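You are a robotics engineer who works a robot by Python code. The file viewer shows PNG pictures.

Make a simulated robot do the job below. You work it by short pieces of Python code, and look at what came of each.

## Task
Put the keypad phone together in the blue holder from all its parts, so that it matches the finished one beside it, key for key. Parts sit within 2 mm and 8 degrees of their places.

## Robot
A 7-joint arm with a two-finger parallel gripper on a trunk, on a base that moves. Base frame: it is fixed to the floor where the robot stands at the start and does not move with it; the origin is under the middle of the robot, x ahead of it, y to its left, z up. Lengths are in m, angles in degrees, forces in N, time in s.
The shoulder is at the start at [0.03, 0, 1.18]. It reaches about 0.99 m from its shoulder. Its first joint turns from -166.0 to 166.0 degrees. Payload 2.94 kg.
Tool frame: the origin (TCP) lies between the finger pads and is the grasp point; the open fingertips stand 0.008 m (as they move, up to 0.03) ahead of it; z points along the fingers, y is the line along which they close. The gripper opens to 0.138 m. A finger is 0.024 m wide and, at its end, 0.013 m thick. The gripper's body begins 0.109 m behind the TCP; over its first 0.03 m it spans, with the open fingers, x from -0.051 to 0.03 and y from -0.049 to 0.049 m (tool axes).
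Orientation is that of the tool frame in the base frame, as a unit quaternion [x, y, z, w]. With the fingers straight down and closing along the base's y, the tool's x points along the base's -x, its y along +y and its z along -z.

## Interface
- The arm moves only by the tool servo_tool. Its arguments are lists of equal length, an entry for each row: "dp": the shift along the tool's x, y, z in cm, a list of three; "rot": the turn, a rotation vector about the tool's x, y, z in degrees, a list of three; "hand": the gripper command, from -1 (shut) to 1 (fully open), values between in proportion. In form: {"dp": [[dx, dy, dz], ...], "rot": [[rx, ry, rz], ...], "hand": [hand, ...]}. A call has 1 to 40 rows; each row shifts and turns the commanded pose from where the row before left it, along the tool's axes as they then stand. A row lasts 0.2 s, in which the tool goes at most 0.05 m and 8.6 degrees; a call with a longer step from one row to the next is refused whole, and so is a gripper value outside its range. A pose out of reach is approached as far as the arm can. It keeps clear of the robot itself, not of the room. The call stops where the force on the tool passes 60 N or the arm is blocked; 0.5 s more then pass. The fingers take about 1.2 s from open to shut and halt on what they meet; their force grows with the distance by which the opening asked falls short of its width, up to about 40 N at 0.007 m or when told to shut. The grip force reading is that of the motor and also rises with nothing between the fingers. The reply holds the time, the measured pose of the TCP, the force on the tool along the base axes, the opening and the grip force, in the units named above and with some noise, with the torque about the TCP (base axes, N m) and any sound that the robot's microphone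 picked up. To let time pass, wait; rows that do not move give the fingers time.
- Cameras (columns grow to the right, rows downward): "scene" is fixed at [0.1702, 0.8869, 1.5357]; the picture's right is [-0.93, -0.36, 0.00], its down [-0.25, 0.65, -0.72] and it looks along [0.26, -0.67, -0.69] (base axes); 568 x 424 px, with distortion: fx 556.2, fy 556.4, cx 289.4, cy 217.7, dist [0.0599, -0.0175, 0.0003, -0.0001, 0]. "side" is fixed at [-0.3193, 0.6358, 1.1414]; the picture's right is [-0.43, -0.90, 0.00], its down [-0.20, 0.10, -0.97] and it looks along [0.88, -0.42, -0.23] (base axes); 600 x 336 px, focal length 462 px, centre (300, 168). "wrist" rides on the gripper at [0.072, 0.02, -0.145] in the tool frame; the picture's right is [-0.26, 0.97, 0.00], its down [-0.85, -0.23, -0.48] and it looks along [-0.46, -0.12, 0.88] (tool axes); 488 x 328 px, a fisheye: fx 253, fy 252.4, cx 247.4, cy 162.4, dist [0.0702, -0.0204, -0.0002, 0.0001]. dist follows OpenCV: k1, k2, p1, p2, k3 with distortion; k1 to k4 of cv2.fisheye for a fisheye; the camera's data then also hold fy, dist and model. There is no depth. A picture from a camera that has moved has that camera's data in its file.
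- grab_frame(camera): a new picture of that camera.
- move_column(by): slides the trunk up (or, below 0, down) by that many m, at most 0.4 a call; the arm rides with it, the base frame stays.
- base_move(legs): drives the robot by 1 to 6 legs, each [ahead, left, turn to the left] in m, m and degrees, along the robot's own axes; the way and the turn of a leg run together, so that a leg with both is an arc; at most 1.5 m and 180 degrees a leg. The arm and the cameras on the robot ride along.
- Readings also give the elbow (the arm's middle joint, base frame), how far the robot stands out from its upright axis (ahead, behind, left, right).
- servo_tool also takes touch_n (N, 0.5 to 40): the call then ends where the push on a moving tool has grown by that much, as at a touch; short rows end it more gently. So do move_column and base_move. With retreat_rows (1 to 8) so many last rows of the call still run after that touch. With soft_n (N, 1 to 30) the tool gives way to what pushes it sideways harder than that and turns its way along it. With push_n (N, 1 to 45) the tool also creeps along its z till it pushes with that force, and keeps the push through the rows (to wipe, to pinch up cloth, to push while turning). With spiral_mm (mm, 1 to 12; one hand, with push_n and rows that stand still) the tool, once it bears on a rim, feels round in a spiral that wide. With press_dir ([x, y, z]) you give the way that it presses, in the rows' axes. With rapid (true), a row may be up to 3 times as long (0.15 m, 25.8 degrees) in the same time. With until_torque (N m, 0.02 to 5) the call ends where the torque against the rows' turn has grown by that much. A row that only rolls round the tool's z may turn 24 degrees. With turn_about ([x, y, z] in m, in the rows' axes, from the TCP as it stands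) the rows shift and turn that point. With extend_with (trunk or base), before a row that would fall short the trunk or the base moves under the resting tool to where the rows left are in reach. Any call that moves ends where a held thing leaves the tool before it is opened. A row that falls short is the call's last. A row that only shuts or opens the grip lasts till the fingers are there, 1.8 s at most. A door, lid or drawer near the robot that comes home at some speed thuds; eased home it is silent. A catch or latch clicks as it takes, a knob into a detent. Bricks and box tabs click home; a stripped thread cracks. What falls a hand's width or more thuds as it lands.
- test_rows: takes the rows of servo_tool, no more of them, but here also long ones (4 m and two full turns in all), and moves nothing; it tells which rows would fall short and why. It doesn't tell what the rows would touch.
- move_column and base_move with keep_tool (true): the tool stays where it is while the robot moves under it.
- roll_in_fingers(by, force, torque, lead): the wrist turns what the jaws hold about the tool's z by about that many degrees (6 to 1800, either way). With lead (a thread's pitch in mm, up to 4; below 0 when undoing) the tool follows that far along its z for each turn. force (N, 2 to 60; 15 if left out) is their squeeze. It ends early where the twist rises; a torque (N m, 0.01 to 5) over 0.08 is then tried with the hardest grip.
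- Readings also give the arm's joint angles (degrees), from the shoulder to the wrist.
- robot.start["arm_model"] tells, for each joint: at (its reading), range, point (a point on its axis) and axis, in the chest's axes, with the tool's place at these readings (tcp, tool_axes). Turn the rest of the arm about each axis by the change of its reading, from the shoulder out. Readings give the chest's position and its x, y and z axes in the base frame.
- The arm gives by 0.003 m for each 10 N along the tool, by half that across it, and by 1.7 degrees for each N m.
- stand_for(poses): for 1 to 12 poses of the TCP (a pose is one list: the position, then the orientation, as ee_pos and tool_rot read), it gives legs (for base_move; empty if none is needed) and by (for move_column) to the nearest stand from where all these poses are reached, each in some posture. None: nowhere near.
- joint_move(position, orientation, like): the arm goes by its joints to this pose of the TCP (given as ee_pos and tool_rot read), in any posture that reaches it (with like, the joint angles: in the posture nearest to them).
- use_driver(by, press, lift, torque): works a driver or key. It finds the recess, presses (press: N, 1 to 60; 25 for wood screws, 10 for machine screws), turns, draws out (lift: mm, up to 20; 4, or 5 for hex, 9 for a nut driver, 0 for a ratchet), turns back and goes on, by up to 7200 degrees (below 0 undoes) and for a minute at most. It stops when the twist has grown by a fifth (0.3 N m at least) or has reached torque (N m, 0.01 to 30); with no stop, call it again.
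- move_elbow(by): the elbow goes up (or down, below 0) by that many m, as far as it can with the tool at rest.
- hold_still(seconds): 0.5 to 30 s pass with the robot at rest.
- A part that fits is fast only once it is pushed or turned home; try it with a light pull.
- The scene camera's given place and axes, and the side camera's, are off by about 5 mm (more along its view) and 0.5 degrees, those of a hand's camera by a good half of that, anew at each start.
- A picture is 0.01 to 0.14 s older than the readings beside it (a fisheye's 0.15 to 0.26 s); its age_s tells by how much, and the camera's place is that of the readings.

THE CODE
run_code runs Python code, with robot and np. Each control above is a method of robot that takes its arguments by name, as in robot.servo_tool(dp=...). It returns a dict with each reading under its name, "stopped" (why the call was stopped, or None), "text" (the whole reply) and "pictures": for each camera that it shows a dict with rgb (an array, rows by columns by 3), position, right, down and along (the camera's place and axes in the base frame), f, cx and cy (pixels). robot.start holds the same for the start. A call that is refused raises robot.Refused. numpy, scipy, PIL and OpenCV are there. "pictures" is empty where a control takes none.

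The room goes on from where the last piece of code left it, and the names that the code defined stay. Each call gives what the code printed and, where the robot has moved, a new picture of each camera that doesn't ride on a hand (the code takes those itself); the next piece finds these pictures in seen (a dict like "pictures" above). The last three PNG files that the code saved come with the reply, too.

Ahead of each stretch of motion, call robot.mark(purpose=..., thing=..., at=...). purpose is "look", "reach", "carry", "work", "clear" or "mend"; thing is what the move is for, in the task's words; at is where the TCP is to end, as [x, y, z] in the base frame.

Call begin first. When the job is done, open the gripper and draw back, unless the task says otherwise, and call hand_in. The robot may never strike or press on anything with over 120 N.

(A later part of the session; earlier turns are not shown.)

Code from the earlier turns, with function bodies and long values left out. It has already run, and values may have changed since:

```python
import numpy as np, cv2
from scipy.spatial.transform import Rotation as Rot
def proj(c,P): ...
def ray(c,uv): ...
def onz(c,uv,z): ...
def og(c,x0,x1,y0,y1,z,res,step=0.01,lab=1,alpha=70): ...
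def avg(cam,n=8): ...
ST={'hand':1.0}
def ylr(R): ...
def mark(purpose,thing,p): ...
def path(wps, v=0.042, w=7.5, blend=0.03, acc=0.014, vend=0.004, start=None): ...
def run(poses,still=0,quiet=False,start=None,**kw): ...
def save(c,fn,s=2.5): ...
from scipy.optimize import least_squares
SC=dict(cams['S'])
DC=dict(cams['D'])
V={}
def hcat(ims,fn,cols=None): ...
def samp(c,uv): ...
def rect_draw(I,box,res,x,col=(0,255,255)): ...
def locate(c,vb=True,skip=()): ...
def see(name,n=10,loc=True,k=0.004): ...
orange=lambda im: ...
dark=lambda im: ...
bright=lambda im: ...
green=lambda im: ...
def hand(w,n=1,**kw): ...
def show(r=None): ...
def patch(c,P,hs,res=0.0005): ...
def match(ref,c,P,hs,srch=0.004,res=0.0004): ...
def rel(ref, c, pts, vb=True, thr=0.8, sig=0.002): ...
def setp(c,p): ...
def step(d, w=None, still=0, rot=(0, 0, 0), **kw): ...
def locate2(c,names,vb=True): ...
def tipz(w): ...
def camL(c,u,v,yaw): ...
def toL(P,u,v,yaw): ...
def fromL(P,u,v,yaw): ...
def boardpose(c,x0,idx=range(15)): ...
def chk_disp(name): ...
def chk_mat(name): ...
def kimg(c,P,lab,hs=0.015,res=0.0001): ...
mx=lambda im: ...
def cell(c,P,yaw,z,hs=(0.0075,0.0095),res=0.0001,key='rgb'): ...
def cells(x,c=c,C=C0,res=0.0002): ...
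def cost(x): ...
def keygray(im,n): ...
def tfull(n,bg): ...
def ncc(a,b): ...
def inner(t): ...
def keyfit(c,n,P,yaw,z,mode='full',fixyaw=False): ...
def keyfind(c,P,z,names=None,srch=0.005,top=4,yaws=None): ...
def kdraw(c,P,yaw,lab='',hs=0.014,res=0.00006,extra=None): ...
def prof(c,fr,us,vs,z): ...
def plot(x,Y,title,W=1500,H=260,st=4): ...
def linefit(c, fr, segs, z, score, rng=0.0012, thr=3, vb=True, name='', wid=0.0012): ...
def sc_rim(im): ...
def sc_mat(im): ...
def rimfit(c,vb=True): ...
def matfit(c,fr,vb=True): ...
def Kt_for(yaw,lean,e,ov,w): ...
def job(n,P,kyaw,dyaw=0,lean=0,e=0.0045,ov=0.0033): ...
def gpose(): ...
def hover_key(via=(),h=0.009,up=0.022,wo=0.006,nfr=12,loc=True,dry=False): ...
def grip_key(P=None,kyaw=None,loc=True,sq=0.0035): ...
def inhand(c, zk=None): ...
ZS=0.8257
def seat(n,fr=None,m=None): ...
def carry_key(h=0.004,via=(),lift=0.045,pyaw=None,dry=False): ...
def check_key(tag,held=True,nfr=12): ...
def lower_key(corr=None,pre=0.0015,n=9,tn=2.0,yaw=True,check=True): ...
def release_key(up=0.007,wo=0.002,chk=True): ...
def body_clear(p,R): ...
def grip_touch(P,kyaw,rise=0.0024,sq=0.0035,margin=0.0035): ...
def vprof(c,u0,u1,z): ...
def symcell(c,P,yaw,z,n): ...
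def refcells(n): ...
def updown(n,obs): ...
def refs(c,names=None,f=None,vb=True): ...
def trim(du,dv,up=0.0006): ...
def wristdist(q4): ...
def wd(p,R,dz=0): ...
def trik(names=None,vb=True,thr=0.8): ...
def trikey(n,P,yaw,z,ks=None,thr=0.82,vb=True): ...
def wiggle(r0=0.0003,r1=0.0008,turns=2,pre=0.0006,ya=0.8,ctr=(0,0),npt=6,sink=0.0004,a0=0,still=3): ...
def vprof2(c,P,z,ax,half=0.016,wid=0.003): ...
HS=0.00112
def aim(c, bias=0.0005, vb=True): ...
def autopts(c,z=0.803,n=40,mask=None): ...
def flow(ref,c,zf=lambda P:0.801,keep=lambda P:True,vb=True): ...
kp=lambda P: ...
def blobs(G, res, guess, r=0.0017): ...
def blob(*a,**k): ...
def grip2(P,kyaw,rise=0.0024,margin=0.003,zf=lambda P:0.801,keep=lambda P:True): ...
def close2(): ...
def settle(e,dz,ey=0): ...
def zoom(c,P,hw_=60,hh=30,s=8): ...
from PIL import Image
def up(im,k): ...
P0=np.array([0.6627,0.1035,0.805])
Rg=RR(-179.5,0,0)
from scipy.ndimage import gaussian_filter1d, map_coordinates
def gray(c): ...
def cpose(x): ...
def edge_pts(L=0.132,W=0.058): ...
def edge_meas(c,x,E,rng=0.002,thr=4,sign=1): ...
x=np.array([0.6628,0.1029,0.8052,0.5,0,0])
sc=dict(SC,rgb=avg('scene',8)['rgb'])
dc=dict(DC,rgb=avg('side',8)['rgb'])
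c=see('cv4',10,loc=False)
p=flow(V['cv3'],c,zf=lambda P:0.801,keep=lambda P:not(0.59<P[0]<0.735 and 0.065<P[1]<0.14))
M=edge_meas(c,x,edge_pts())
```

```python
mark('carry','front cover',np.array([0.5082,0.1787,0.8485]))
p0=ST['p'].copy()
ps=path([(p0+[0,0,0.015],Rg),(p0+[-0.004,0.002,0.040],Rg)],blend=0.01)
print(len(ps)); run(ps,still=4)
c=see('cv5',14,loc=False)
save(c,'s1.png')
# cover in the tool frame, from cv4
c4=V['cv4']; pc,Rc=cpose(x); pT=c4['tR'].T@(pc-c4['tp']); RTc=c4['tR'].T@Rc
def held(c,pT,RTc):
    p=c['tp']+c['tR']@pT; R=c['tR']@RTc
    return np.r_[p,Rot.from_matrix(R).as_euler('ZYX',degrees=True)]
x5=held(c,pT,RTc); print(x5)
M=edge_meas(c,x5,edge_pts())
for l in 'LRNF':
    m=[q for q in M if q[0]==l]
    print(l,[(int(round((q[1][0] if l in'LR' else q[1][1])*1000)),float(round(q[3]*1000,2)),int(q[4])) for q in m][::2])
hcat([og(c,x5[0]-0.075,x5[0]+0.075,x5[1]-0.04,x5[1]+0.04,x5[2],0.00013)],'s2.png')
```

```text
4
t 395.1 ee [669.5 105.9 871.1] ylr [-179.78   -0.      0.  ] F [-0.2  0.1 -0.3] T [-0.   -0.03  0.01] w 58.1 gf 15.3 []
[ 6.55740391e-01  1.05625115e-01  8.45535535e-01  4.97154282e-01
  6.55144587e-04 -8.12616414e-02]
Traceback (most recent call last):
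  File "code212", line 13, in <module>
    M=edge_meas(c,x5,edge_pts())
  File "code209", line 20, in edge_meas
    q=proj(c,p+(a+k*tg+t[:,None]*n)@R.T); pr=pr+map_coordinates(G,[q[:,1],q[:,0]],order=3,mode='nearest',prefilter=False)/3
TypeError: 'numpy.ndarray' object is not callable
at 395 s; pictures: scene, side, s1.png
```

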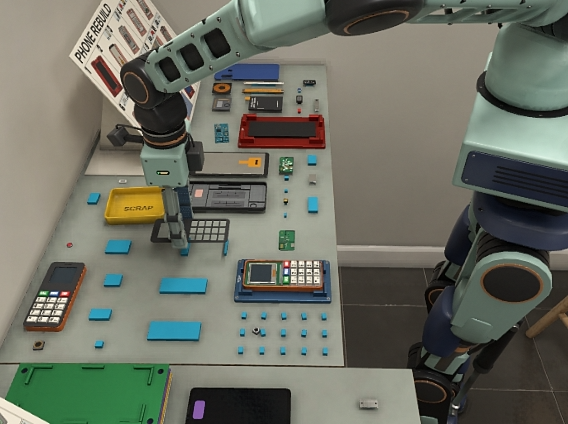

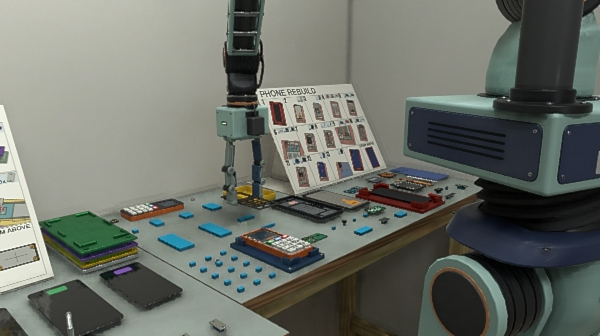

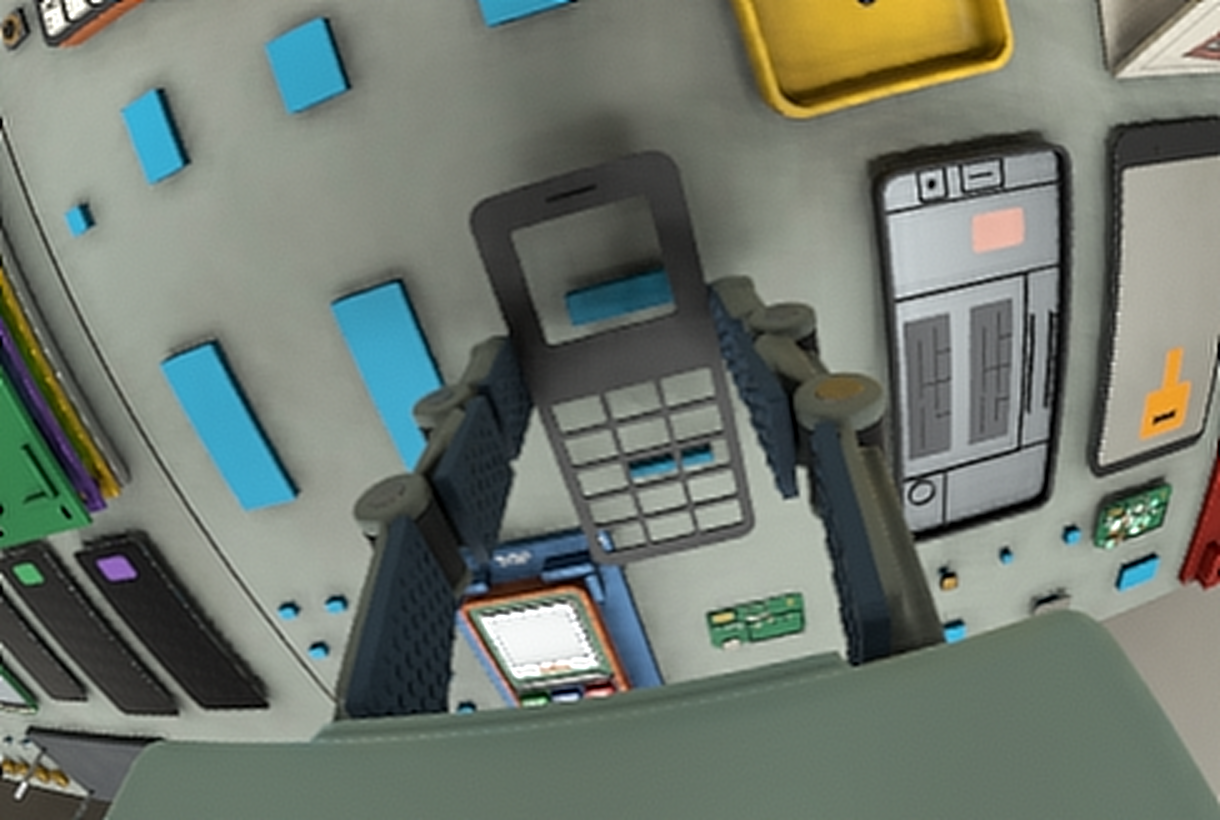

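```python
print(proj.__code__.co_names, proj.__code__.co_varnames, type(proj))
import types
fs={k:v for k,v in globals().items() if isinstance(v,types.FunctionType)}
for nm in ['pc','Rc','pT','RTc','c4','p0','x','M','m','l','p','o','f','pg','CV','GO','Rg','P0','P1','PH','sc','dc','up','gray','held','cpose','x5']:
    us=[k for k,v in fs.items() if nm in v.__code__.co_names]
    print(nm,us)
print([k for k in fs])
```

```text
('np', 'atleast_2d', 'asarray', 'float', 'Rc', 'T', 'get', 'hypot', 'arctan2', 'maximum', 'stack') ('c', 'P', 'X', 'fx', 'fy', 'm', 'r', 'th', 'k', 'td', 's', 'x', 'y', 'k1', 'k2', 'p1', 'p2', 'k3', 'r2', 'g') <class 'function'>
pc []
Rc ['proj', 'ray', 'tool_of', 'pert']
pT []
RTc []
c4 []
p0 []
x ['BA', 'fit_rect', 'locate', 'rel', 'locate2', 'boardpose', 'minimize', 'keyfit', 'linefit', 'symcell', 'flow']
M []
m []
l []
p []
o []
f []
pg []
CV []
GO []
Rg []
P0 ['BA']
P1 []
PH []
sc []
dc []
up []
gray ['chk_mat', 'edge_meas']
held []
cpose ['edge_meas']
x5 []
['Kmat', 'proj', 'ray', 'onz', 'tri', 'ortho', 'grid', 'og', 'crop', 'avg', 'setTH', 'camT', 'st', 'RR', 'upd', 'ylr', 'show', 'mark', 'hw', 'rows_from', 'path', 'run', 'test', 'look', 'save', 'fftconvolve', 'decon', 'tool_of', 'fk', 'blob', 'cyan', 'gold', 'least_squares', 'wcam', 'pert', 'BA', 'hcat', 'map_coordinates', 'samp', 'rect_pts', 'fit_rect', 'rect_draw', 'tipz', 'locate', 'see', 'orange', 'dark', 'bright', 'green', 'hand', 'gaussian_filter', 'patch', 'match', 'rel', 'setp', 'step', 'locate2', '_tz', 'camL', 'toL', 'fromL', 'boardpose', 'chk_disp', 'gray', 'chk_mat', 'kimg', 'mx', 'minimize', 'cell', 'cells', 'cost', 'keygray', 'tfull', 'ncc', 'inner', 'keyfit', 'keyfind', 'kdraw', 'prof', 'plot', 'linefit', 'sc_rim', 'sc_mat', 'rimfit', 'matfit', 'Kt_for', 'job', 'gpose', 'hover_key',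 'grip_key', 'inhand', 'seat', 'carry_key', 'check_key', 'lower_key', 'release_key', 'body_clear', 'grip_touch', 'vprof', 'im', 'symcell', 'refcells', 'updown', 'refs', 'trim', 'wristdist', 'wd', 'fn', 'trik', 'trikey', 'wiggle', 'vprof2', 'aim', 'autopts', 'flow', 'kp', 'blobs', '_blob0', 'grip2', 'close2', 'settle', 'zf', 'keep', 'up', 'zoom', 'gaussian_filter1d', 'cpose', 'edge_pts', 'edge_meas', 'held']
at 395 s; pictures: none, as the robot has not moved
```

```python
Rcov=Rc
def Rc(c): return np.array([c['right'],c['down'],c['along']],float)
print(proj(dict(SC),np.array([[0.6627,0.1035,0.805]])),'expected 190.405 244.864')
print(onz(dict(SC),np.array([57.,297.]),0.815),'expected .85606 .23202')
print(proj(V['9_t'],np.array([[0.6627,0.1035,0.805]])),'expected 312 62')
c=V['cv5']
M=edge_meas(c,x5,edge_pts())
for l in 'LRNF':
    m=[q for q in M if q[0]==l]
    print(l,[(int(round((q[1][0] if l in'LR' else q[1][1])*1000)),float(round(q[3]*1000,2)),int(q[4])) for q in m][::2])
hcat([og(c,x5[0]-0.075,x5[0]+0.075,x5[1]-0.04,x5[1]+0.04,x5[2],0.00013)],'s2.png')
```

```text
[[190.40523952 244.86440243]] expected 190.405 244.864
[[0.85606087 0.23202052 0.815     ]] expected .85606 .23202
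[[312.2970485   62.45079978]] expected 312 62
L [(-56, 1.58, 6), (-52, -0.28, 7), (-44, 0.31, 29), (-40, 0.16, 36), (-36, 0.22, 38), (-32, 0.09, 40), (-28, 0.28, 40), (-24, 0.2, 43), (-20, 0.27, 43), (-16, 0.21, 45), (-12, 0.23, 45), (-8, 0.2, 44), (-4, 0.36, 49), (0, -0.01, 46), (6, 1.77, 4), (14, 1.5, 9), (18, 1.06, 6), (22, 1.06, 6), (26, 0.41, 35), (30, 0.23, 57), (34, 0.35, 50), (38, 0.39, 48), (42, 0.44, 50), (46, 0.5, 46), (50, 0.55, 42), (54, 0.52, 40)]
R [(-56, -0.03, 47), (-52, 0.0, 56), (-48, -0.19, 55), (-44, -0.13, 47), (-40, -0.07, 54), (-36, -0.16, 50), (-32, -0.02, 44), (-28, -0.08, 48), (-24, -0.22, 46), (-20, -0.26, 41), (-16, 0.02, 35), (-12, -0.06, 36), (-8, -0.19, 39), (-4, -0.48, 30), (0, -0.96, 11), (4, 0.9, 7), (10, 1.5, 6), (16, 0.3, 5), (20, -0.66, 9), (24, 1.23, 17), (28, -0.45, 40), (32, -0.51, 33), (36, -0.59, 34), (40, -0.55, 31), (44, -0.48, 26), (48, -0.48, 22), (52, -0.54, 23), (56, -0.55, 23)]
N [(-20, 0.43, 43), (-16, 0.59, 48), (-12, 0.66, 39), (-8, 0.7, 35), (-4, 0.91, 35), (0, 0.84, 38), (4, 0.96, 38), (8, 0.99, 30), (12, 1.12, 25), (16, 1.3, 21)]
F [(-20, 0.02, 18), (-16, 0.29, 8), (-8, -0.3, 11), (-4, -0.11, 18), (0, -0.25, 23), (4, -0.19, 25), (8, -0.41, 33), (12, -0.31, 46), (16, -0.44, 40), (20, -0.48, 49)]
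at 395 s; pictures: s2.png
```

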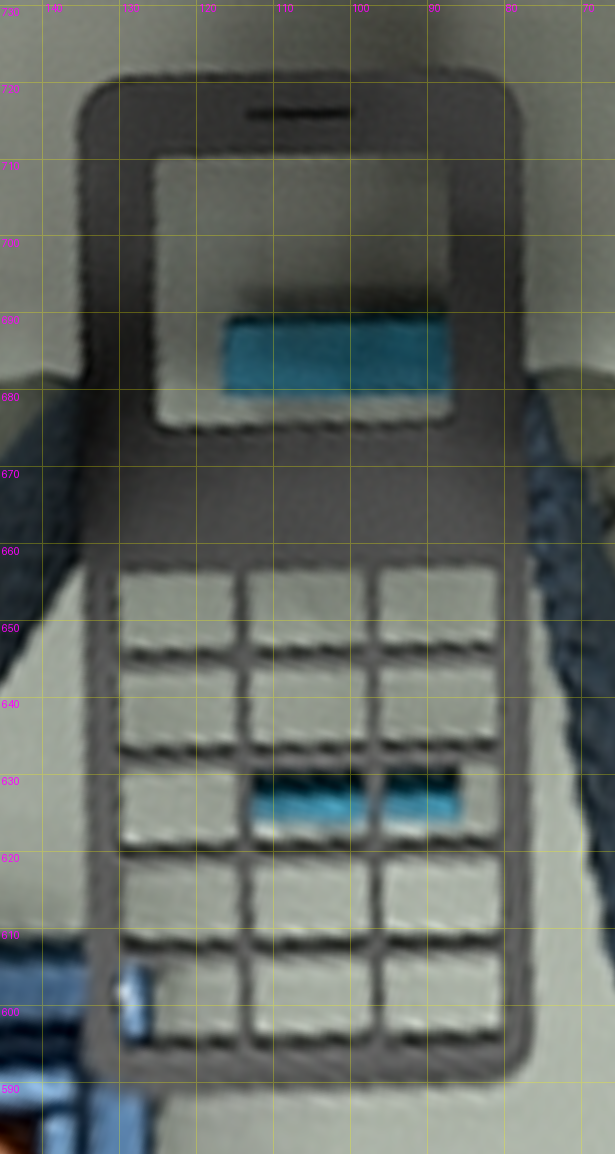

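```python
def goodE(L=0.132,W=0.058):
    E=[]
    for a,n,l in edge_pts(L,W):
        s=a[0]*1000 if l in 'LR' else a[1]*1000
        if l=='L' and not(-44.5<s<-5 or 29<s<56.5): continue
        if l=='R' and not(-56.5<s<-9 or 27<s<56.5): continue
        if l=='N' and s>13: continue
        E.append((a,n,l))
    return E
def cover_fit(c,x0,E,it=3,free=range(6),prior=None,thr=12,sign=1,vb=True):
    xx=np.array(x0,float); sc_=np.array([1e-3]*3+[1]*3); free=list(free)
    for k in range(it):
        M=edge_meas(c,xx,E,rng=0.002 if k==0 else 0.0013,thr=thr,sign=sign)
        p,R=cpose(xx)
        Q=proj(c,np.array([p+R@(a+n*d) for l,a,n,d,g in M]))
        D=np.array([np.ravel(ray(c,q)) for q in Q]); A=np.array([m[1] for m in M]); N=np.array([m[2] for m in M])
        def res(d):
            y=xx.copy(); y[free]+=d*sc_[free]; p,R=cpose(y)
            o=R.T@(c['position']-p); dl=D@R; Pl=o+dl*(-o[2]/dl[:,2])[:,None]
            return ((Pl-A)*N).sum(1)*1000
        s=least_squares(res,np.zeros(len(free)),loss='soft_l1',f_scale=0.12)
        xx[free]+=s.x*sc_[free]
    if vb:
        C=np.linalg.inv(s.jac.T@s.jac)*np.mean(s.fun**2)
        print('cover',(xx/sc_).round(2),'n',len(M),'rms %.2f'%np.sqrt(np.mean(s.fun**2)),'sd',np.sqrt(np.diag(C)).round(2))
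    return xx
c=V['cv5']
x5f=cover_fit(c,x5,goodE())
cover_fit(c,x5,goodE(0.1322,0.0582)); cover_fit(c,x5,goodE(0.1318,0.0578))
cover_fit(c,x5,goodE(),free=[0,1,2,3,5])
print('tool',c['tp']*1000,ylr(c['tR']))
# hole edges
def hole_prof(c,xx):
    p,R=cpose(xx); G=gray(c)
    t=np.arange(-0.066,0.062,0.00005); 
    pr=0
    for y in np.r_[np.arange(-0.022,-0.012,0.001),np.arange(-0.005,0.005,0.001),np.arange(0.012,0.020,0.001)]:
        q=proj(c,p+np.c_[t,np.full_like(t,y),0*t]@R.T); pr=pr+map_coordinates(G,[q[:,1],q[:,0]],order=1)
    g=gaussian_filter1d(pr,5,order=1)
    from scipy.signal import find_peaks
    a=find_peaks(g,height=0.25*g.max())[0]; b=find_peaks(-g,height=0.25*g.max())[0]
    print('u rise',(t[a]*1000).round(2),'fall',(t[b]*1000).round(2))
    t=np.arange(-0.03,0.03,0.00005); pr=0
    for xk in [-0.0042,-0.0168,-0.042]:
        for dx in np.arange(-0.002,0.0031,0.001):
            q=proj(c,p+np.c_[np.full_like(t,xk+dx),t,0*t]@R.T); pr=pr+map_coordinates(G,[q[:,1],q[:,0]],order=1)
    g=gaussian_filter1d(pr,5,order=1)
    a=find_peaks(g,height=0.3*g.max())[0]; b=find_peaks(-g,height=0.3*g.max())[0]
    print('v rise',(t[a]*1000).round(2),'fall',(t[b]*1000).round(2))
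hole_prof(c,x5f)
```

```text
cover [6.5539e+02 1.0586e+02 8.4540e+02 7.8000e-01 5.7000e-01 6.9000e-01] n 107 rms 0.11 sd [0.04 0.02 0.09 0.02 0.08 0.21]
cover [6.5521e+02 1.0593e+02 8.4490e+02 7.9000e-01 7.2000e-01 5.6000e-01] n 107 rms 0.11 sd [0.04 0.02 0.1  0.03 0.09 0.23]
cover [6.5556e+02 1.0579e+02 8.4591e+02 7.7000e-01 4.1000e-01 8.1000e-01] n 107 rms 0.11 sd [0.04 0.02 0.09 0.02 0.08 0.2 ]
cover [ 6.5544e+02  1.0588e+02  8.4595e+02  7.4000e-01  0.0000e+00 -3.4000e-01] n 107 rms 0.14 sd [0.05 0.03 0.08 0.03 0.28]
tool [669.5324221  105.94331386 871.1       ] [-1.79527297e+02  1.96729942e-03  1.65813241e-02]
u rise [-58.65 -46.2  -33.7  -21.    -8.6   20.4 ] fall [-65.55 -60.6  -48.4  -35.9  -28.   -22.7  -11.9  -10.5    1.    55.1 ]
v rise [-24.65  -7.65   9.3   28.95] fall [-28.95  -9.45   7.4   24.15]
at 395 s; pictures: none, as the robot has not moved
```

```python
c=V['cv5']; pcv,Rcov=cpose(x5f); pT=c['tR'].T@(pcv-c['tp']); RTc=c['tR'].T@Rcov
print(pT*1000)
def tool_for(u,v,z,yaw):
    Rt=Rot.from_euler('z',yaw,degrees=True).as_matrix()@RTc.T
    return np.array([u,v,z])-Rt@pT,Rt
ph,Rh=tool_for(0.4939,0.1785,0.8375,0.45); print(ph*1000,ylr(Rh))
ps=path([(np.array([0.60,0.140,0.878]),Rh),(ph+[0.004,-0.002,0.011],Rh),(ph,Rh)],blend=0.02)
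print(len(ps)); run(ps,still=4)
c=see('cv6',14); save(c,'s1.png')
x6=held(c,pT,RTc); print('cover',(x6*[1e3,1e3,1e3,1,1,1]).round(2))
hcat([og(c,0.42,0.57,0.14,0.22,x6[2],0.00013),og(c,0.42,0.57,0.14,0.22,ZS+HS,0.00013)],'s2.png')
```

```text
[-14.14570411  -0.04007377  25.69730869]
[507.78877406 178.81034325 863.33524466] [-179.84994823   -0.56963818    0.70021336]
8
t 397.6 ee [508.2 179.7 863.4] ylr [-179.89   -0.46    0.67] F [ 0.   0.1 -0.3] T [-0.05 -0.01  0.  ] w 58.1 gf 14.9 []
locate n 9 tool [509.34 178.46 862.97] -ee [ 1.11 -1.24 -0.43] ylr [179.99  -0.44   0.63] medres 0.07
cover [4.9539e+02 1.7822e+02 8.3716e+02 2.9000e-01 1.3000e-01 8.0000e-02]
at 398 s; pictures: scene, side, s1.png, s2.png
```

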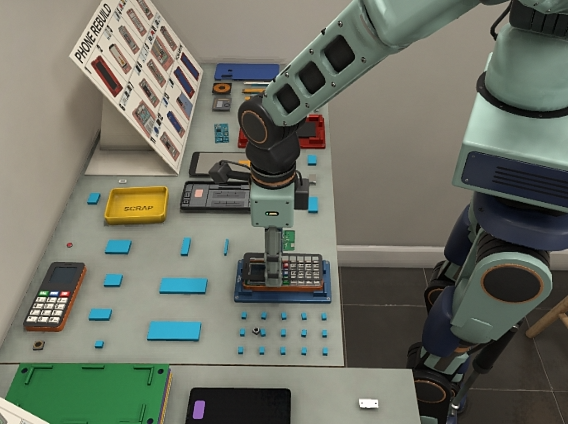

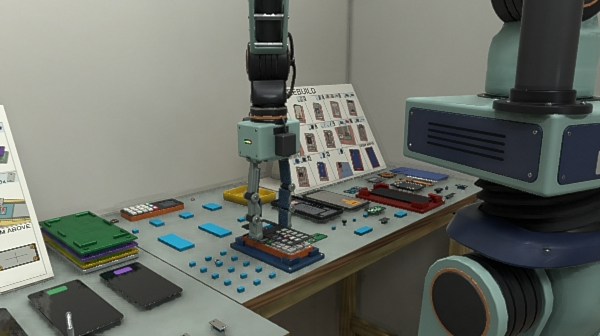

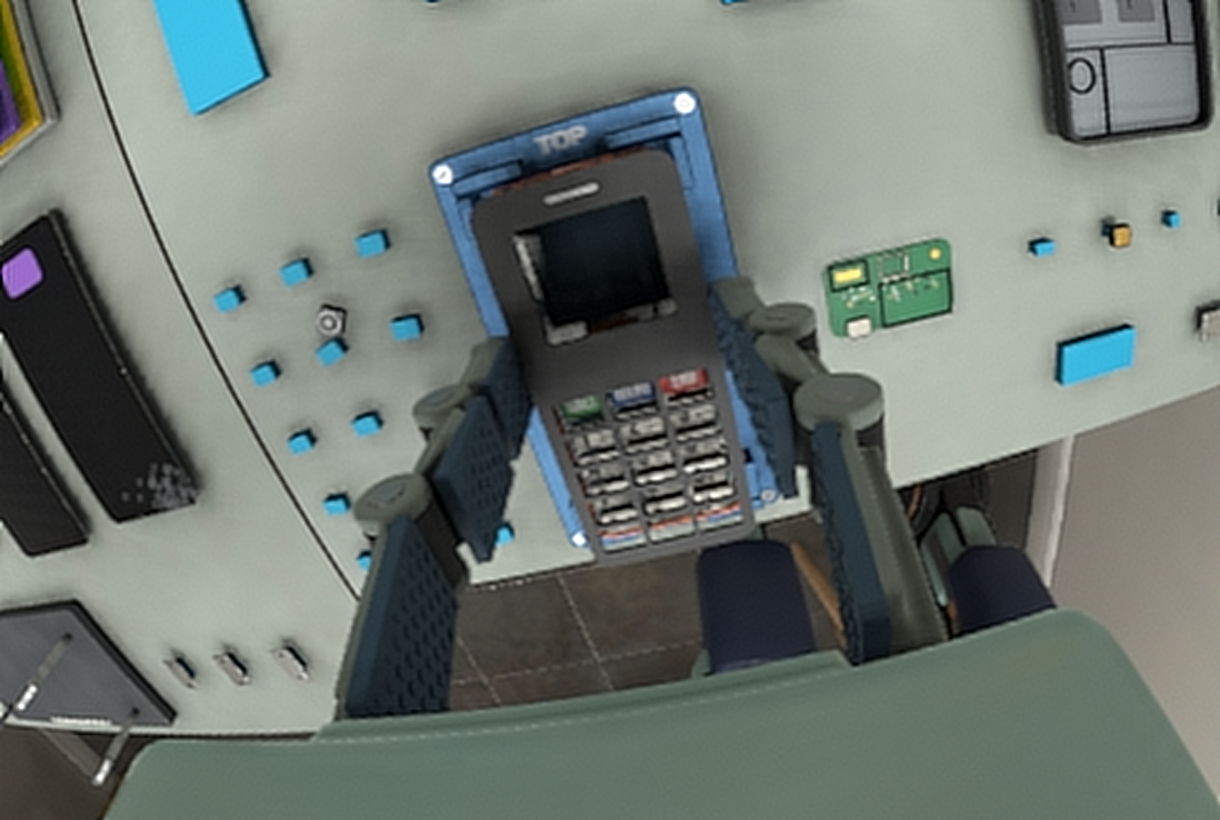

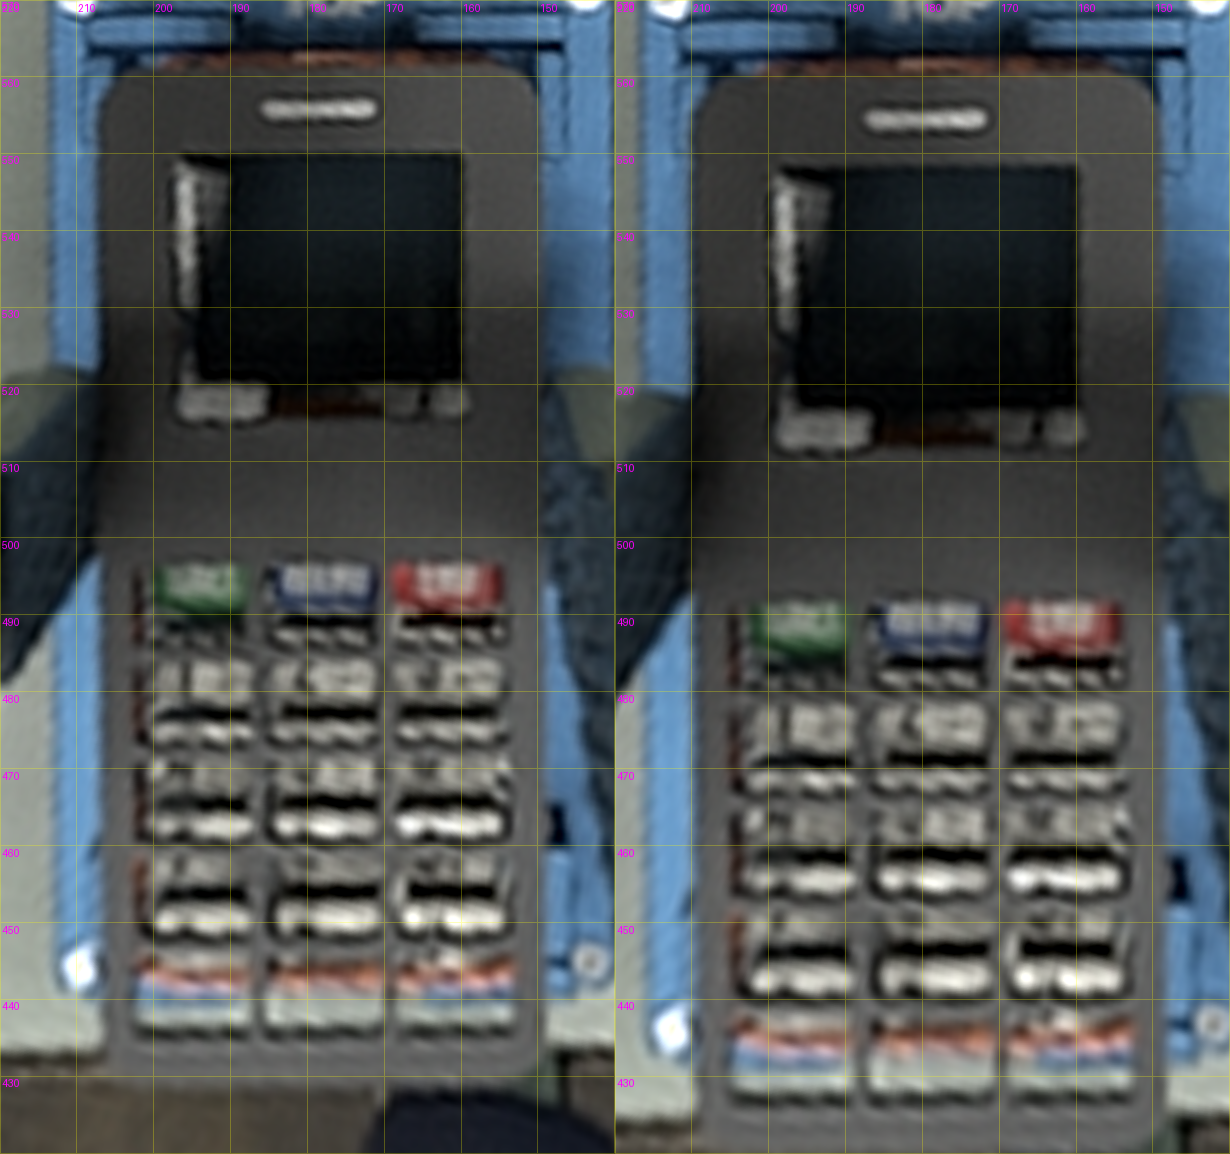

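```python
TG=np.array([0.4941,0.17845])
e=x6[:2]-TG; print(e*1000)
step([[-e[0]*.65,-e[1]*.65,-0.001],[-e[0]*.35,-e[1]*.35,-0.003],[0,0,-0.003]],rot=(0,0,0.15),still=3)
c=see('cv7',14)
x7=held(c,pT,RTc); print('cover',(x7*[1e3,1e3,1e3,1,1,1]).round(2))
kp_=lambda P: not(0.40<P[0]<0.566 and 0.143<P[1]<0.216) and P[0]>0.41
p=flow(V['cv1'],c,keep=kp_); print('by flow from cv1',(p*1000).round(2))
hcat([og(c,0.42,0.57,0.14,0.22,x7[2],0.00013),og(c,0.42,0.57,0.14,0.22,ZS+HS,0.00013)],'s2.png')
```

```text
[ 1.29349092 -0.22704397]
t 399.0 ee [505.7 179.  856. ] ylr [-179.53   -0.46    0.67] F [-0.1 -0.2 -0.2] T [-0.03  0.03  0.03] w 58.1 gf 14.8 []
locate n 10 tool [509.77 178.07 855.59] -ee [ 4.03 -0.96 -0.41] ylr [-179.45   -0.51    0.6 ] medres 0.29
cover [4.9586e+02 1.7771e+02 8.2977e+02 8.5000e-01 6.0000e-02 1.0000e-01]
   flow n 54 tool - ref [  1.28  -0.12 -24.77] by ee [ -0.42  -0.27 -25.8 ] medres 0.19
by flow from cv1 [509.19 177.97 855.84]
at 399 s; pictures: scene, side, s2.png
```

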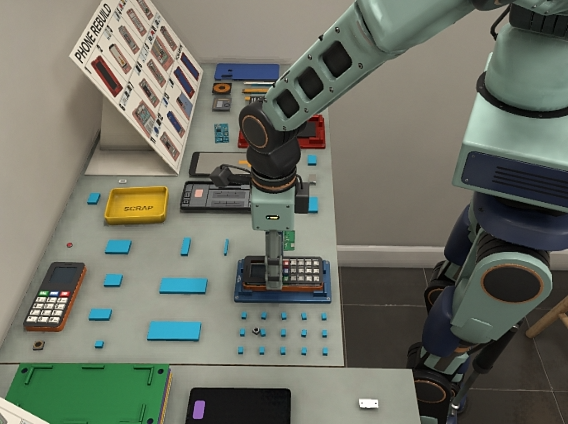

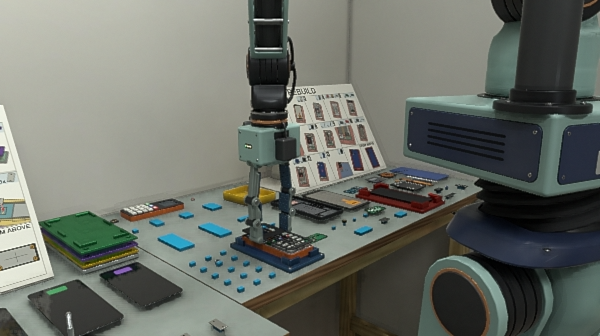

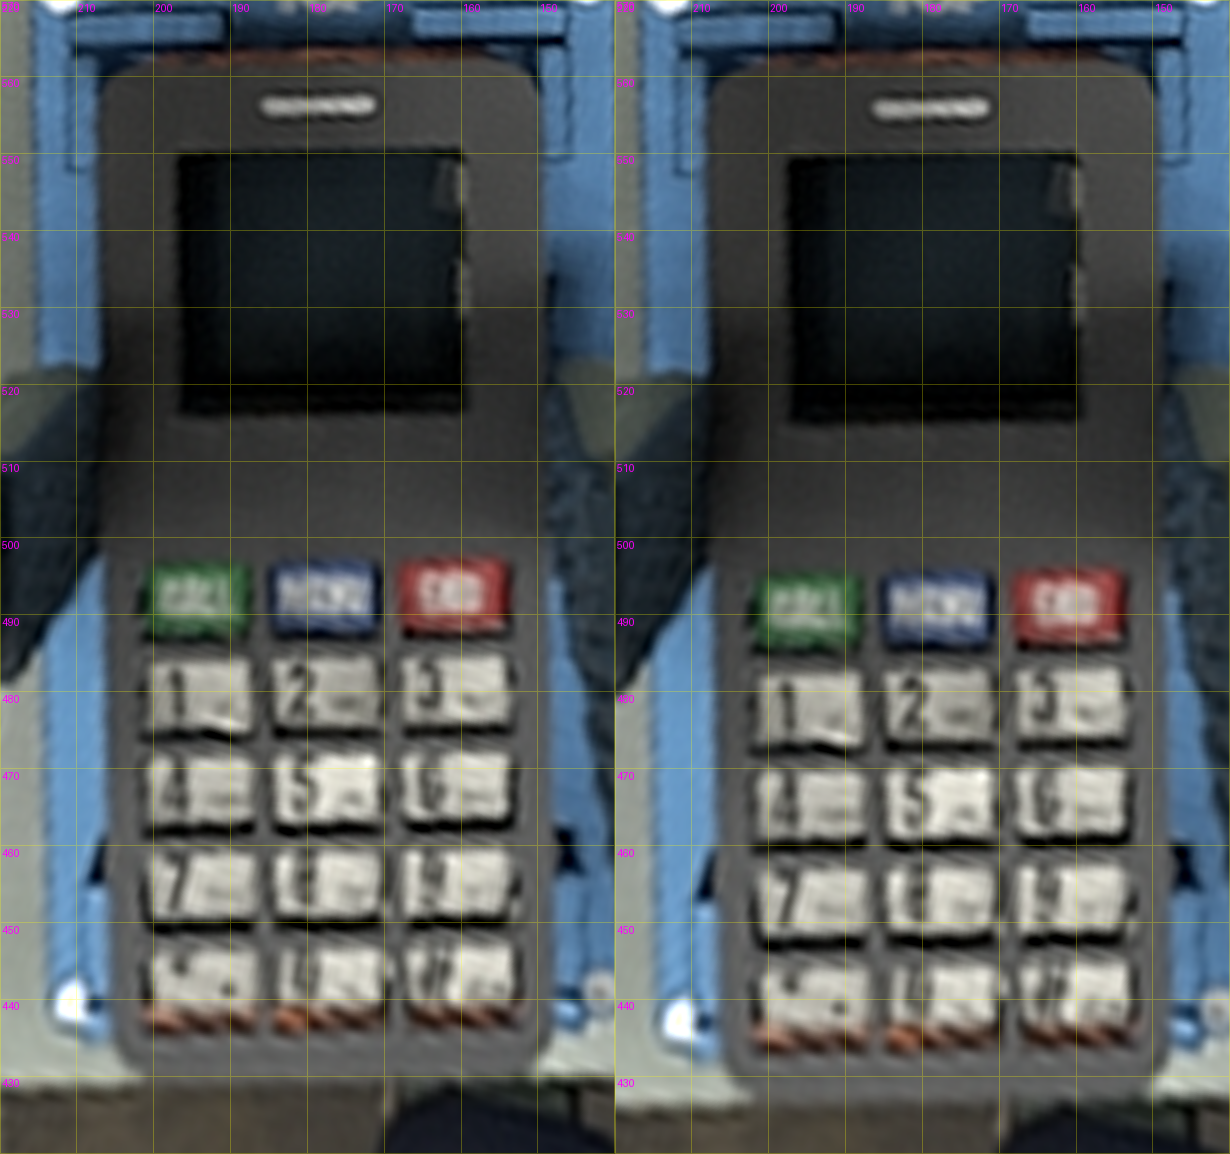

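```python
def zf_(P):
    if 0.413<P[0]<0.576 and 0.138<P[1]<0.220: return 0.808
    return 0.801
def notcover(ref,xx):
    def k(P):
        q=proj(ref,P[None])[0]; Q=np.ravel(onz(ref,q,xx[2])); 
        return not(abs(Q[0]-xx[0])<0.072 and abs(Q[1]-xx[1])<0.035) and P[0]>0.412
    return k
c=V['cv7']
p=flow(V['cv6'],c,zf=zf_,keep=notcover(V['cv6'],x6)); print((p*1000).round(2)); setp(c,p)
x7=held(c,pT,RTc); print('cover',(x7*[1e3,1e3,1e3,1,1,1]).round(2))
def patch_on(c,u,v,z,hu,hv,res=0.0001):
    a=np.arange(-hu,hu+1e-9,res); b=np.arange(-hv,hv+1e-9,res); A,B=np.meshgrid(a,b,indexing='ij')
    q=proj(c,np.c_[(u+A).ravel(),(v+B).ravel(),np.full(A.size,z)])
    return map_coordinates(gray(c),[q[:,1],q[:,0]],order=3,prefilter=False).reshape(A.shape).astype(np.float32)
KN=[['CALL','MENU','END'],['1','2','3'],['4','5','6'],['7','8','9'],['*','0','#']]
def capshift(c,ref=None,z=0.8268,vb=True):
    ref=ref or V['cv1']; out=[]
    for i in range(5):
        for j in range(3):
            u=0.46475+(2-i)*0.01258-(1-j)*0.017*0.008; v=0.1782+(1-j)*0.017+(2-i)*0.01258*0.008
            T=patch_on(ref,u,v,z,0.0028,0.0054); I=patch_on(c,u,v,z,0.0028+0.0018,0.0054+0.0018)
            m=cv2.matchTemplate(I,T,cv2.TM_CCOEFF_NORMED); a,b=np.unravel_index(m.argmax(),m.shape)
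            out.append((u,v,(a-18)*0.1,(b-18)*0.1,m.max()))
    out=np.array(out)
    if vb: print(np.array2string(out[:,2:].reshape(5,9),precision=2,suppress_small=True))
    return out
o7=capshift(c)
```

```text
flow n 66 tool - ref [-0.33 -0.19 -7.32] by ee [-2.49 -0.67 -7.4 ] medres 0.09
[509.01 178.27 855.65]
cover [4.9510e+02 1.7791e+02 8.2982e+02 8.5000e-01 6.0000e-02 1.0000e-01]
[[ 0.3  -0.2   0.93  0.4  -0.3   0.81  0.6  -0.4   0.97]
 [ 0.1  -0.2   0.87  0.4  -0.2   0.92  0.6  -0.1   0.95]
 [ 0.2  -0.4   0.96  0.4  -0.2   0.92  0.5  -0.4   0.96]
 [ 0.4  -0.6   0.95  0.3  -0.5   0.96  0.6  -0.4   0.95]
 [ 0.3  -0.6   0.88  0.5  -0.5   0.94  0.5  -0.4   0.92]]
at 399 s; pictures: none, as the robot has not moved
```

```python
def rel_err(name,ref,xref):
    c=see(name,14,loc=False)
    c['tR']=c['tR']
    p=flow(V[ref],c,zf=zf_,keep=notcover(V[ref],xref)); setp(c,p)
    xx=held(c,pT,RTc); print('cover',(xx*[1e3,1e3,1e3,1,1,1]).round(2))
    o=capshift(c); ok=o[:,4]>0.8; o=o[ok]
    # shift and turn of the caps in this picture's frame
    A=np.zeros((2*len(o),3)); A[0::2,0]=1; A[1::2,1]=1; A[0::2,2]=-(o[:,1]-0.1782)*1000; A[1::2,2]=(o[:,0]-0.46475)*1000
    s=np.linalg.lstsq(A,o[:,2:4].ravel(),rcond=None)[0]
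    pcv,Rcov=cpose(xx); g=(pcv+Rcov@[-0.0293,0,0])[:2]*1000
    e=g-np.array([464.75,178.2])-s[:2]; ey=xx[3]-0.46-np.degrees(s[2])
    print('caps shift',s[:2].round(2),'turn %.2f'%np.degrees(s[2]),' holes - caps',e.round(2),'yaw %.2f'%ey)
    return c,xx,e,ey
step([[-0.0006,0.0003,-0.0003],[-0.00015,0.0001,-0.0005]],still=3,touch_n=2.0)
c,x8,e,ey=rel_err('cv8','cv7',x7)
hcat([og(c,0.42,0.57,0.14,0.22,x8[2],0.00013)],'s2.png')
```

```text
t 400.1 ee [505.1 179.4 857.3] ylr [-179.53   -0.46    0.67] F [ 0.1 -0.1 -0.3] T [ 0.01 -0.04 -0.01] w 58.1 gf 15.4 []
   flow n 65 tool - ref [-0.93 -0.03 -0.3 ] by ee [-0.62  0.34  1.3 ] medres 0.06
cover [4.9418e+02 1.7790e+02 8.2952e+02 6.7000e-01 3.0000e-02 7.0000e-02]
[[ 0.6   0.1   0.94  0.4  -0.1   0.9   0.3  -0.1   0.96]
 [ 0.3   0.2   0.84  0.4   0.2   0.97  0.2   0.2   0.94]
 [ 0.4   0.1   0.95  0.2   0.3   0.94  0.4   0.1   0.94]
 [ 0.2   0.2   0.91 -0.1   0.2   0.95  0.1   0.3   0.95]
 [ 0.2   0.3   0.78  0.    0.3   0.92  0.1   0.4   0.92]]
caps shift [0.26 0.18] turn -0.32  holes - caps [-0.12 -0.82] yaw 0.53
at 400 s; pictures: scene, side, s2.png
```

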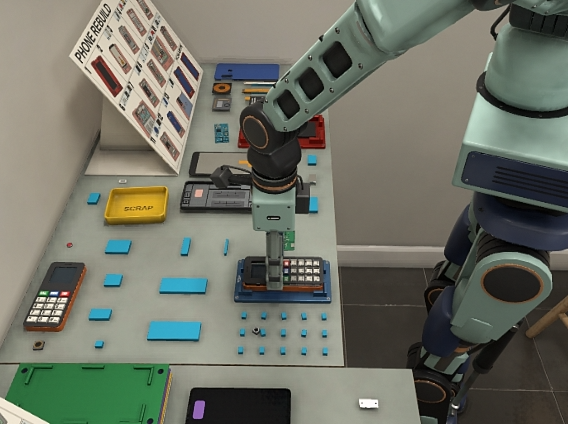

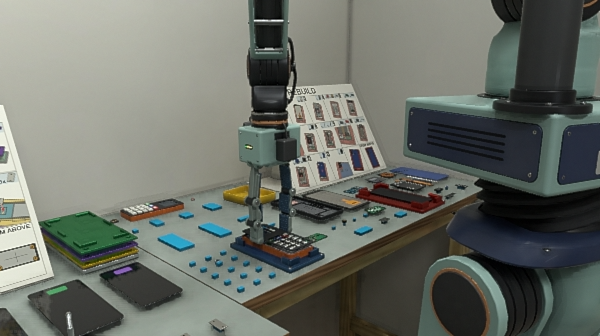

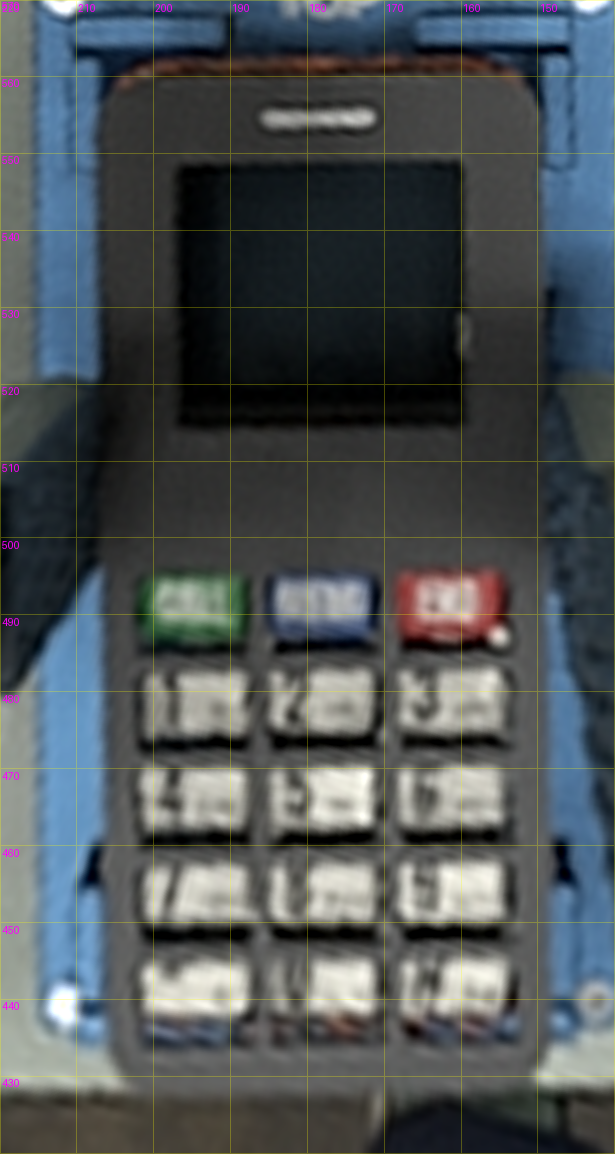

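```python
def flow6(ref,c,zf,keep,wr=0.03):
    g=lambda c_: cv2.cvtColor(np.clip(c_['rgb'],0,255).astype(np.uint8),cv2.COLOR_RGB2GRAY)
    G0,G1=g(ref),g(c); M=np.zeros(G0.shape,np.uint8); M[10:235,10:-10]=255; M[105:,125:365]=0
    q=cv2.goodFeaturesToTrack(G0,120,0.01,6,mask=M).reshape(-1,2)
    P=[np.ravel(onz(ref,a,zf(np.ravel(onz(ref,a,0.801))))) for a in q]; ok=[keep(p) and np.linalg.norm(p-ref['position'])<0.33 for p in P]
    q=q[ok]; P=np.array(P)[ok]; q0=proj(c,P).astype(np.float32)
    q1,st_,er=cv2.calcOpticalFlowPyrLK(G0,G1,q.astype(np.float32),q0.copy(),winSize=(13,13),maxLevel=1,flags=cv2.OPTFLOW_USE_INITIAL_FLOW,criteria=(3,50,0.002)); st_=st_.ravel()>0
    P=P[st_]; q1=q1[st_]
    def res(y):
        Rm=Rot.from_rotvec(y[3:]*1e-3).as_matrix(); P2=c['tp']+(P-c['tp']-y[:3]*1e-3)@Rm
        return np.r_[(proj(c,P2)-q1).ravel(),y[3:]*wr]
    s=least_squares(res,np.zeros(6),loss='soft_l1',f_scale=0.1)
    p=c['tp']+s.x[:3]*1e-3; Rm=Rot.from_rotvec(s.x[3:]*1e-3).as_matrix()
    c2=dict(c); c2['tp']=p; c2['tR']=Rm@c['tR']; c2['position']=p+Rm@(c['position']-c['tp'])
    for k in('right','down','along'): c2[k]=Rm@np.array(c[k])
    print('   flow6 n',len(P),'tool',(p*1000).round(2),ylr(c2['tR']).round(2),'medres %.2f'%np.median(np.abs(s.fun[:-3])))
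    return c2
def vs_caps(c):
    xx=held(c,pT,RTc); print('cover',(xx*[1e3,1e3,1e3,1,1,1]).round(2))
    o=capshift(c,vb=False); o=o[o[:,4]>0.8]
    A=np.zeros((2*len(o),3)); A[0::2,0]=1; A[1::2,1]=1; A[0::2,2]=-(o[:,1]-0.1782)*1000; A[1::2,2]=(o[:,0]-0.46475)*1000
    s=np.linalg.lstsq(A,o[:,2:4].ravel(),rcond=None)[0]
    pcv,Rcov=cpose(xx); g=(pcv+Rcov@[-0.0293,0,0])[:2]*1000
    e=g-np.array([464.75,178.2])-s[:2]; ey=xx[3]-0.46-np.degrees(s[2])
    print('   n',len(o),'caps shift',s[:2].round(2),'turn %.2f'%np.degrees(s[2]),' holes - caps',e.round(2),'yaw %.2f'%ey)
    return xx,e,ey
c6=flow6(V['cv1'],V['cv6'],zf_,notcover(V['cv1'],x6))
for ref in (V['cv6'],c6):
  for n in ['cv7','cv8']:
    c2=flow6(ref,V[n],zf_,notcover(V['cv6'],x6)); vs_caps(c2)
# has the cover stayed put in the fingers?
ims=[up(V[n]['rgb'][50:235,180:315],4) for n in['cv5','cv7','cv8']]
Image.fromarray(np.hstack(ims)).save('s1.png')
```

```text
flow6 n 57 tool [509.68 178.17 863.38] [-179.94   -0.27    0.57] medres 0.10
   flow6 n 71 tool [508.86 178.33 855.44] [179.96  -0.37   0.61] medres 0.12
cover [4.9488e+02 1.7811e+02 8.2965e+02 2.6000e-01 2.0000e-01 9.0000e-02]
   n 15 caps shift [0.25 0.15] turn -0.19  holes - caps [ 0.57 -0.37] yaw -0.02
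   flow6 n 71 tool [507.9  178.24 855.25] [-179.54   -0.32    0.57] medres 0.14
cover [4.9390e+02 1.7791e+02 8.2947e+02 7.6000e-01 2.5000e-01 1.3000e-01]
   n 14 caps shift [-0.08  0.15] turn -0.26  holes - caps [-0.06 -0.83] yaw 0.56
   flow6 n 71 tool [509.17 178.05 855.83] [-179.97   -0.21    0.56] medres 0.12
cover [4.9511e+02 1.7783e+02 8.3009e+02 3.3000e-01 3.6000e-01 1.5000e-01]
   n 15 caps shift [ 0.13 -0.11] turn -0.14  holes - caps [ 0.93 -0.43] yaw 0.01
   flow6 n 71 tool [508.21 177.96 855.65] [-1.7947e+02 -1.6000e-01  5.1000e-01] medres 0.14
cover [4.9414e+02 1.7764e+02 8.2991e+02 8.3000e-01 4.1000e-01 1.9000e-01]
   n 14 caps shift [-0.17 -0.11] turn -0.17  holes - caps [ 0.26 -0.88] yaw 0.54
at 400 s; pictures: s1.png
```

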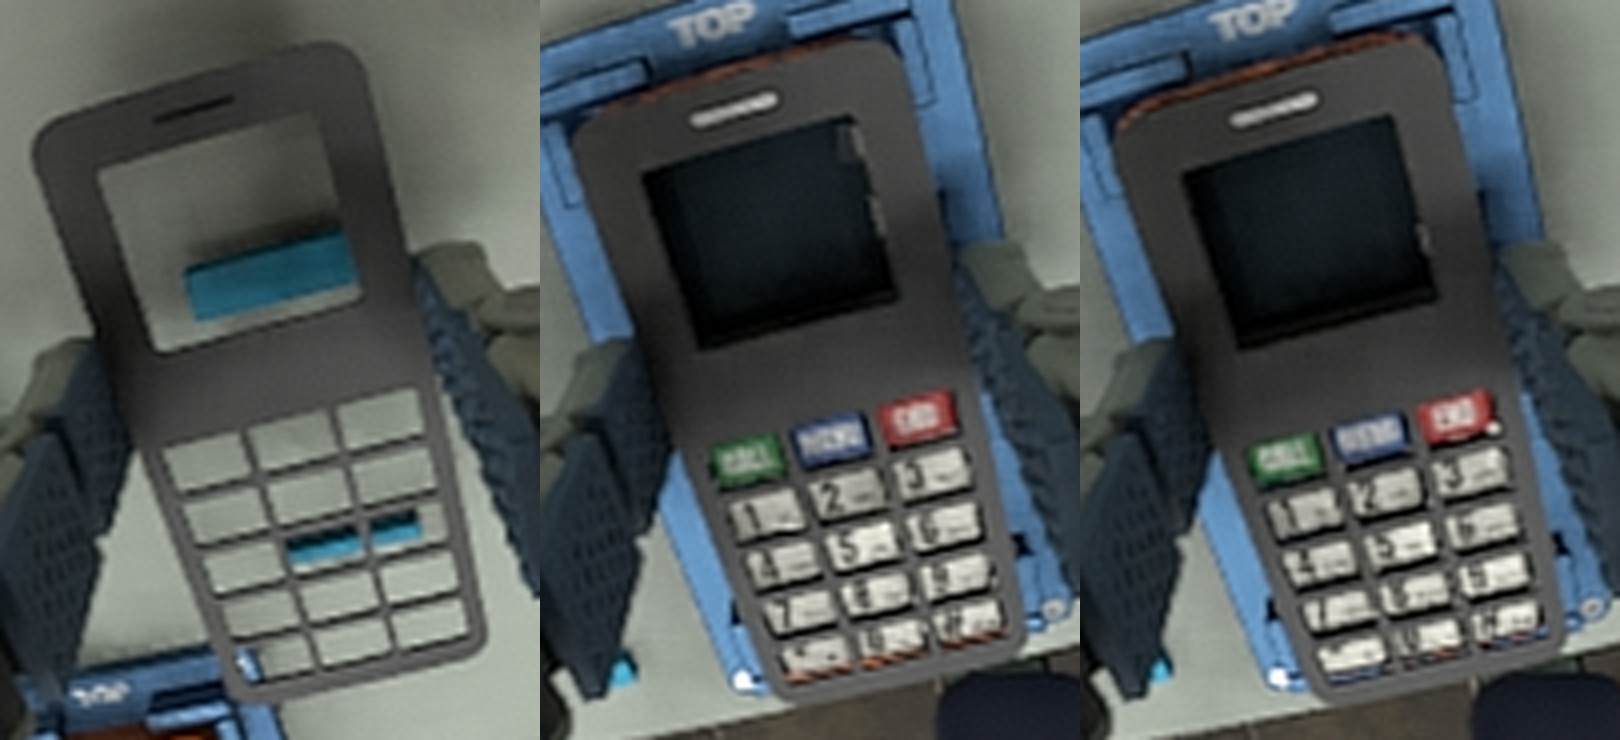

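```python
step([[0,0.00035,-0.0002],[0,0.0001,-0.0003]],rot=(0,0,-0.45),still=3,touch_n=2.0)
c=see('cv9',14,loc=False); c=flow6(V['cv6'],c,zf_,notcover(V['cv6'],x6)); V['cv9']=c
x9,e,ey=vs_caps(c)
hcat([og(c,0.42,0.57,0.14,0.22,x9[2],0.00013)],'s2.png')
```

```text
t 401.3 ee [504.4 180.1 855.7] ylr [179.88  -0.56   0.8 ] F [ 0.3  0.1 -0. ] T [-0.01 -0.01  0.02] w 58.1 gf 14.6 []
   flow6 n 71 tool [507.9  179.21 854.33] [179.95  -0.36   0.61] medres 0.14
cover [4.9392e+02 1.7898e+02 8.2855e+02 2.5000e-01 2.1000e-01 9.0000e-02]
   n 15 caps shift [0.15 0.14] turn -0.30  holes - caps [-0.28  0.51] yaw 0.09
at 401 s; pictures: scene, side, s2.png
```

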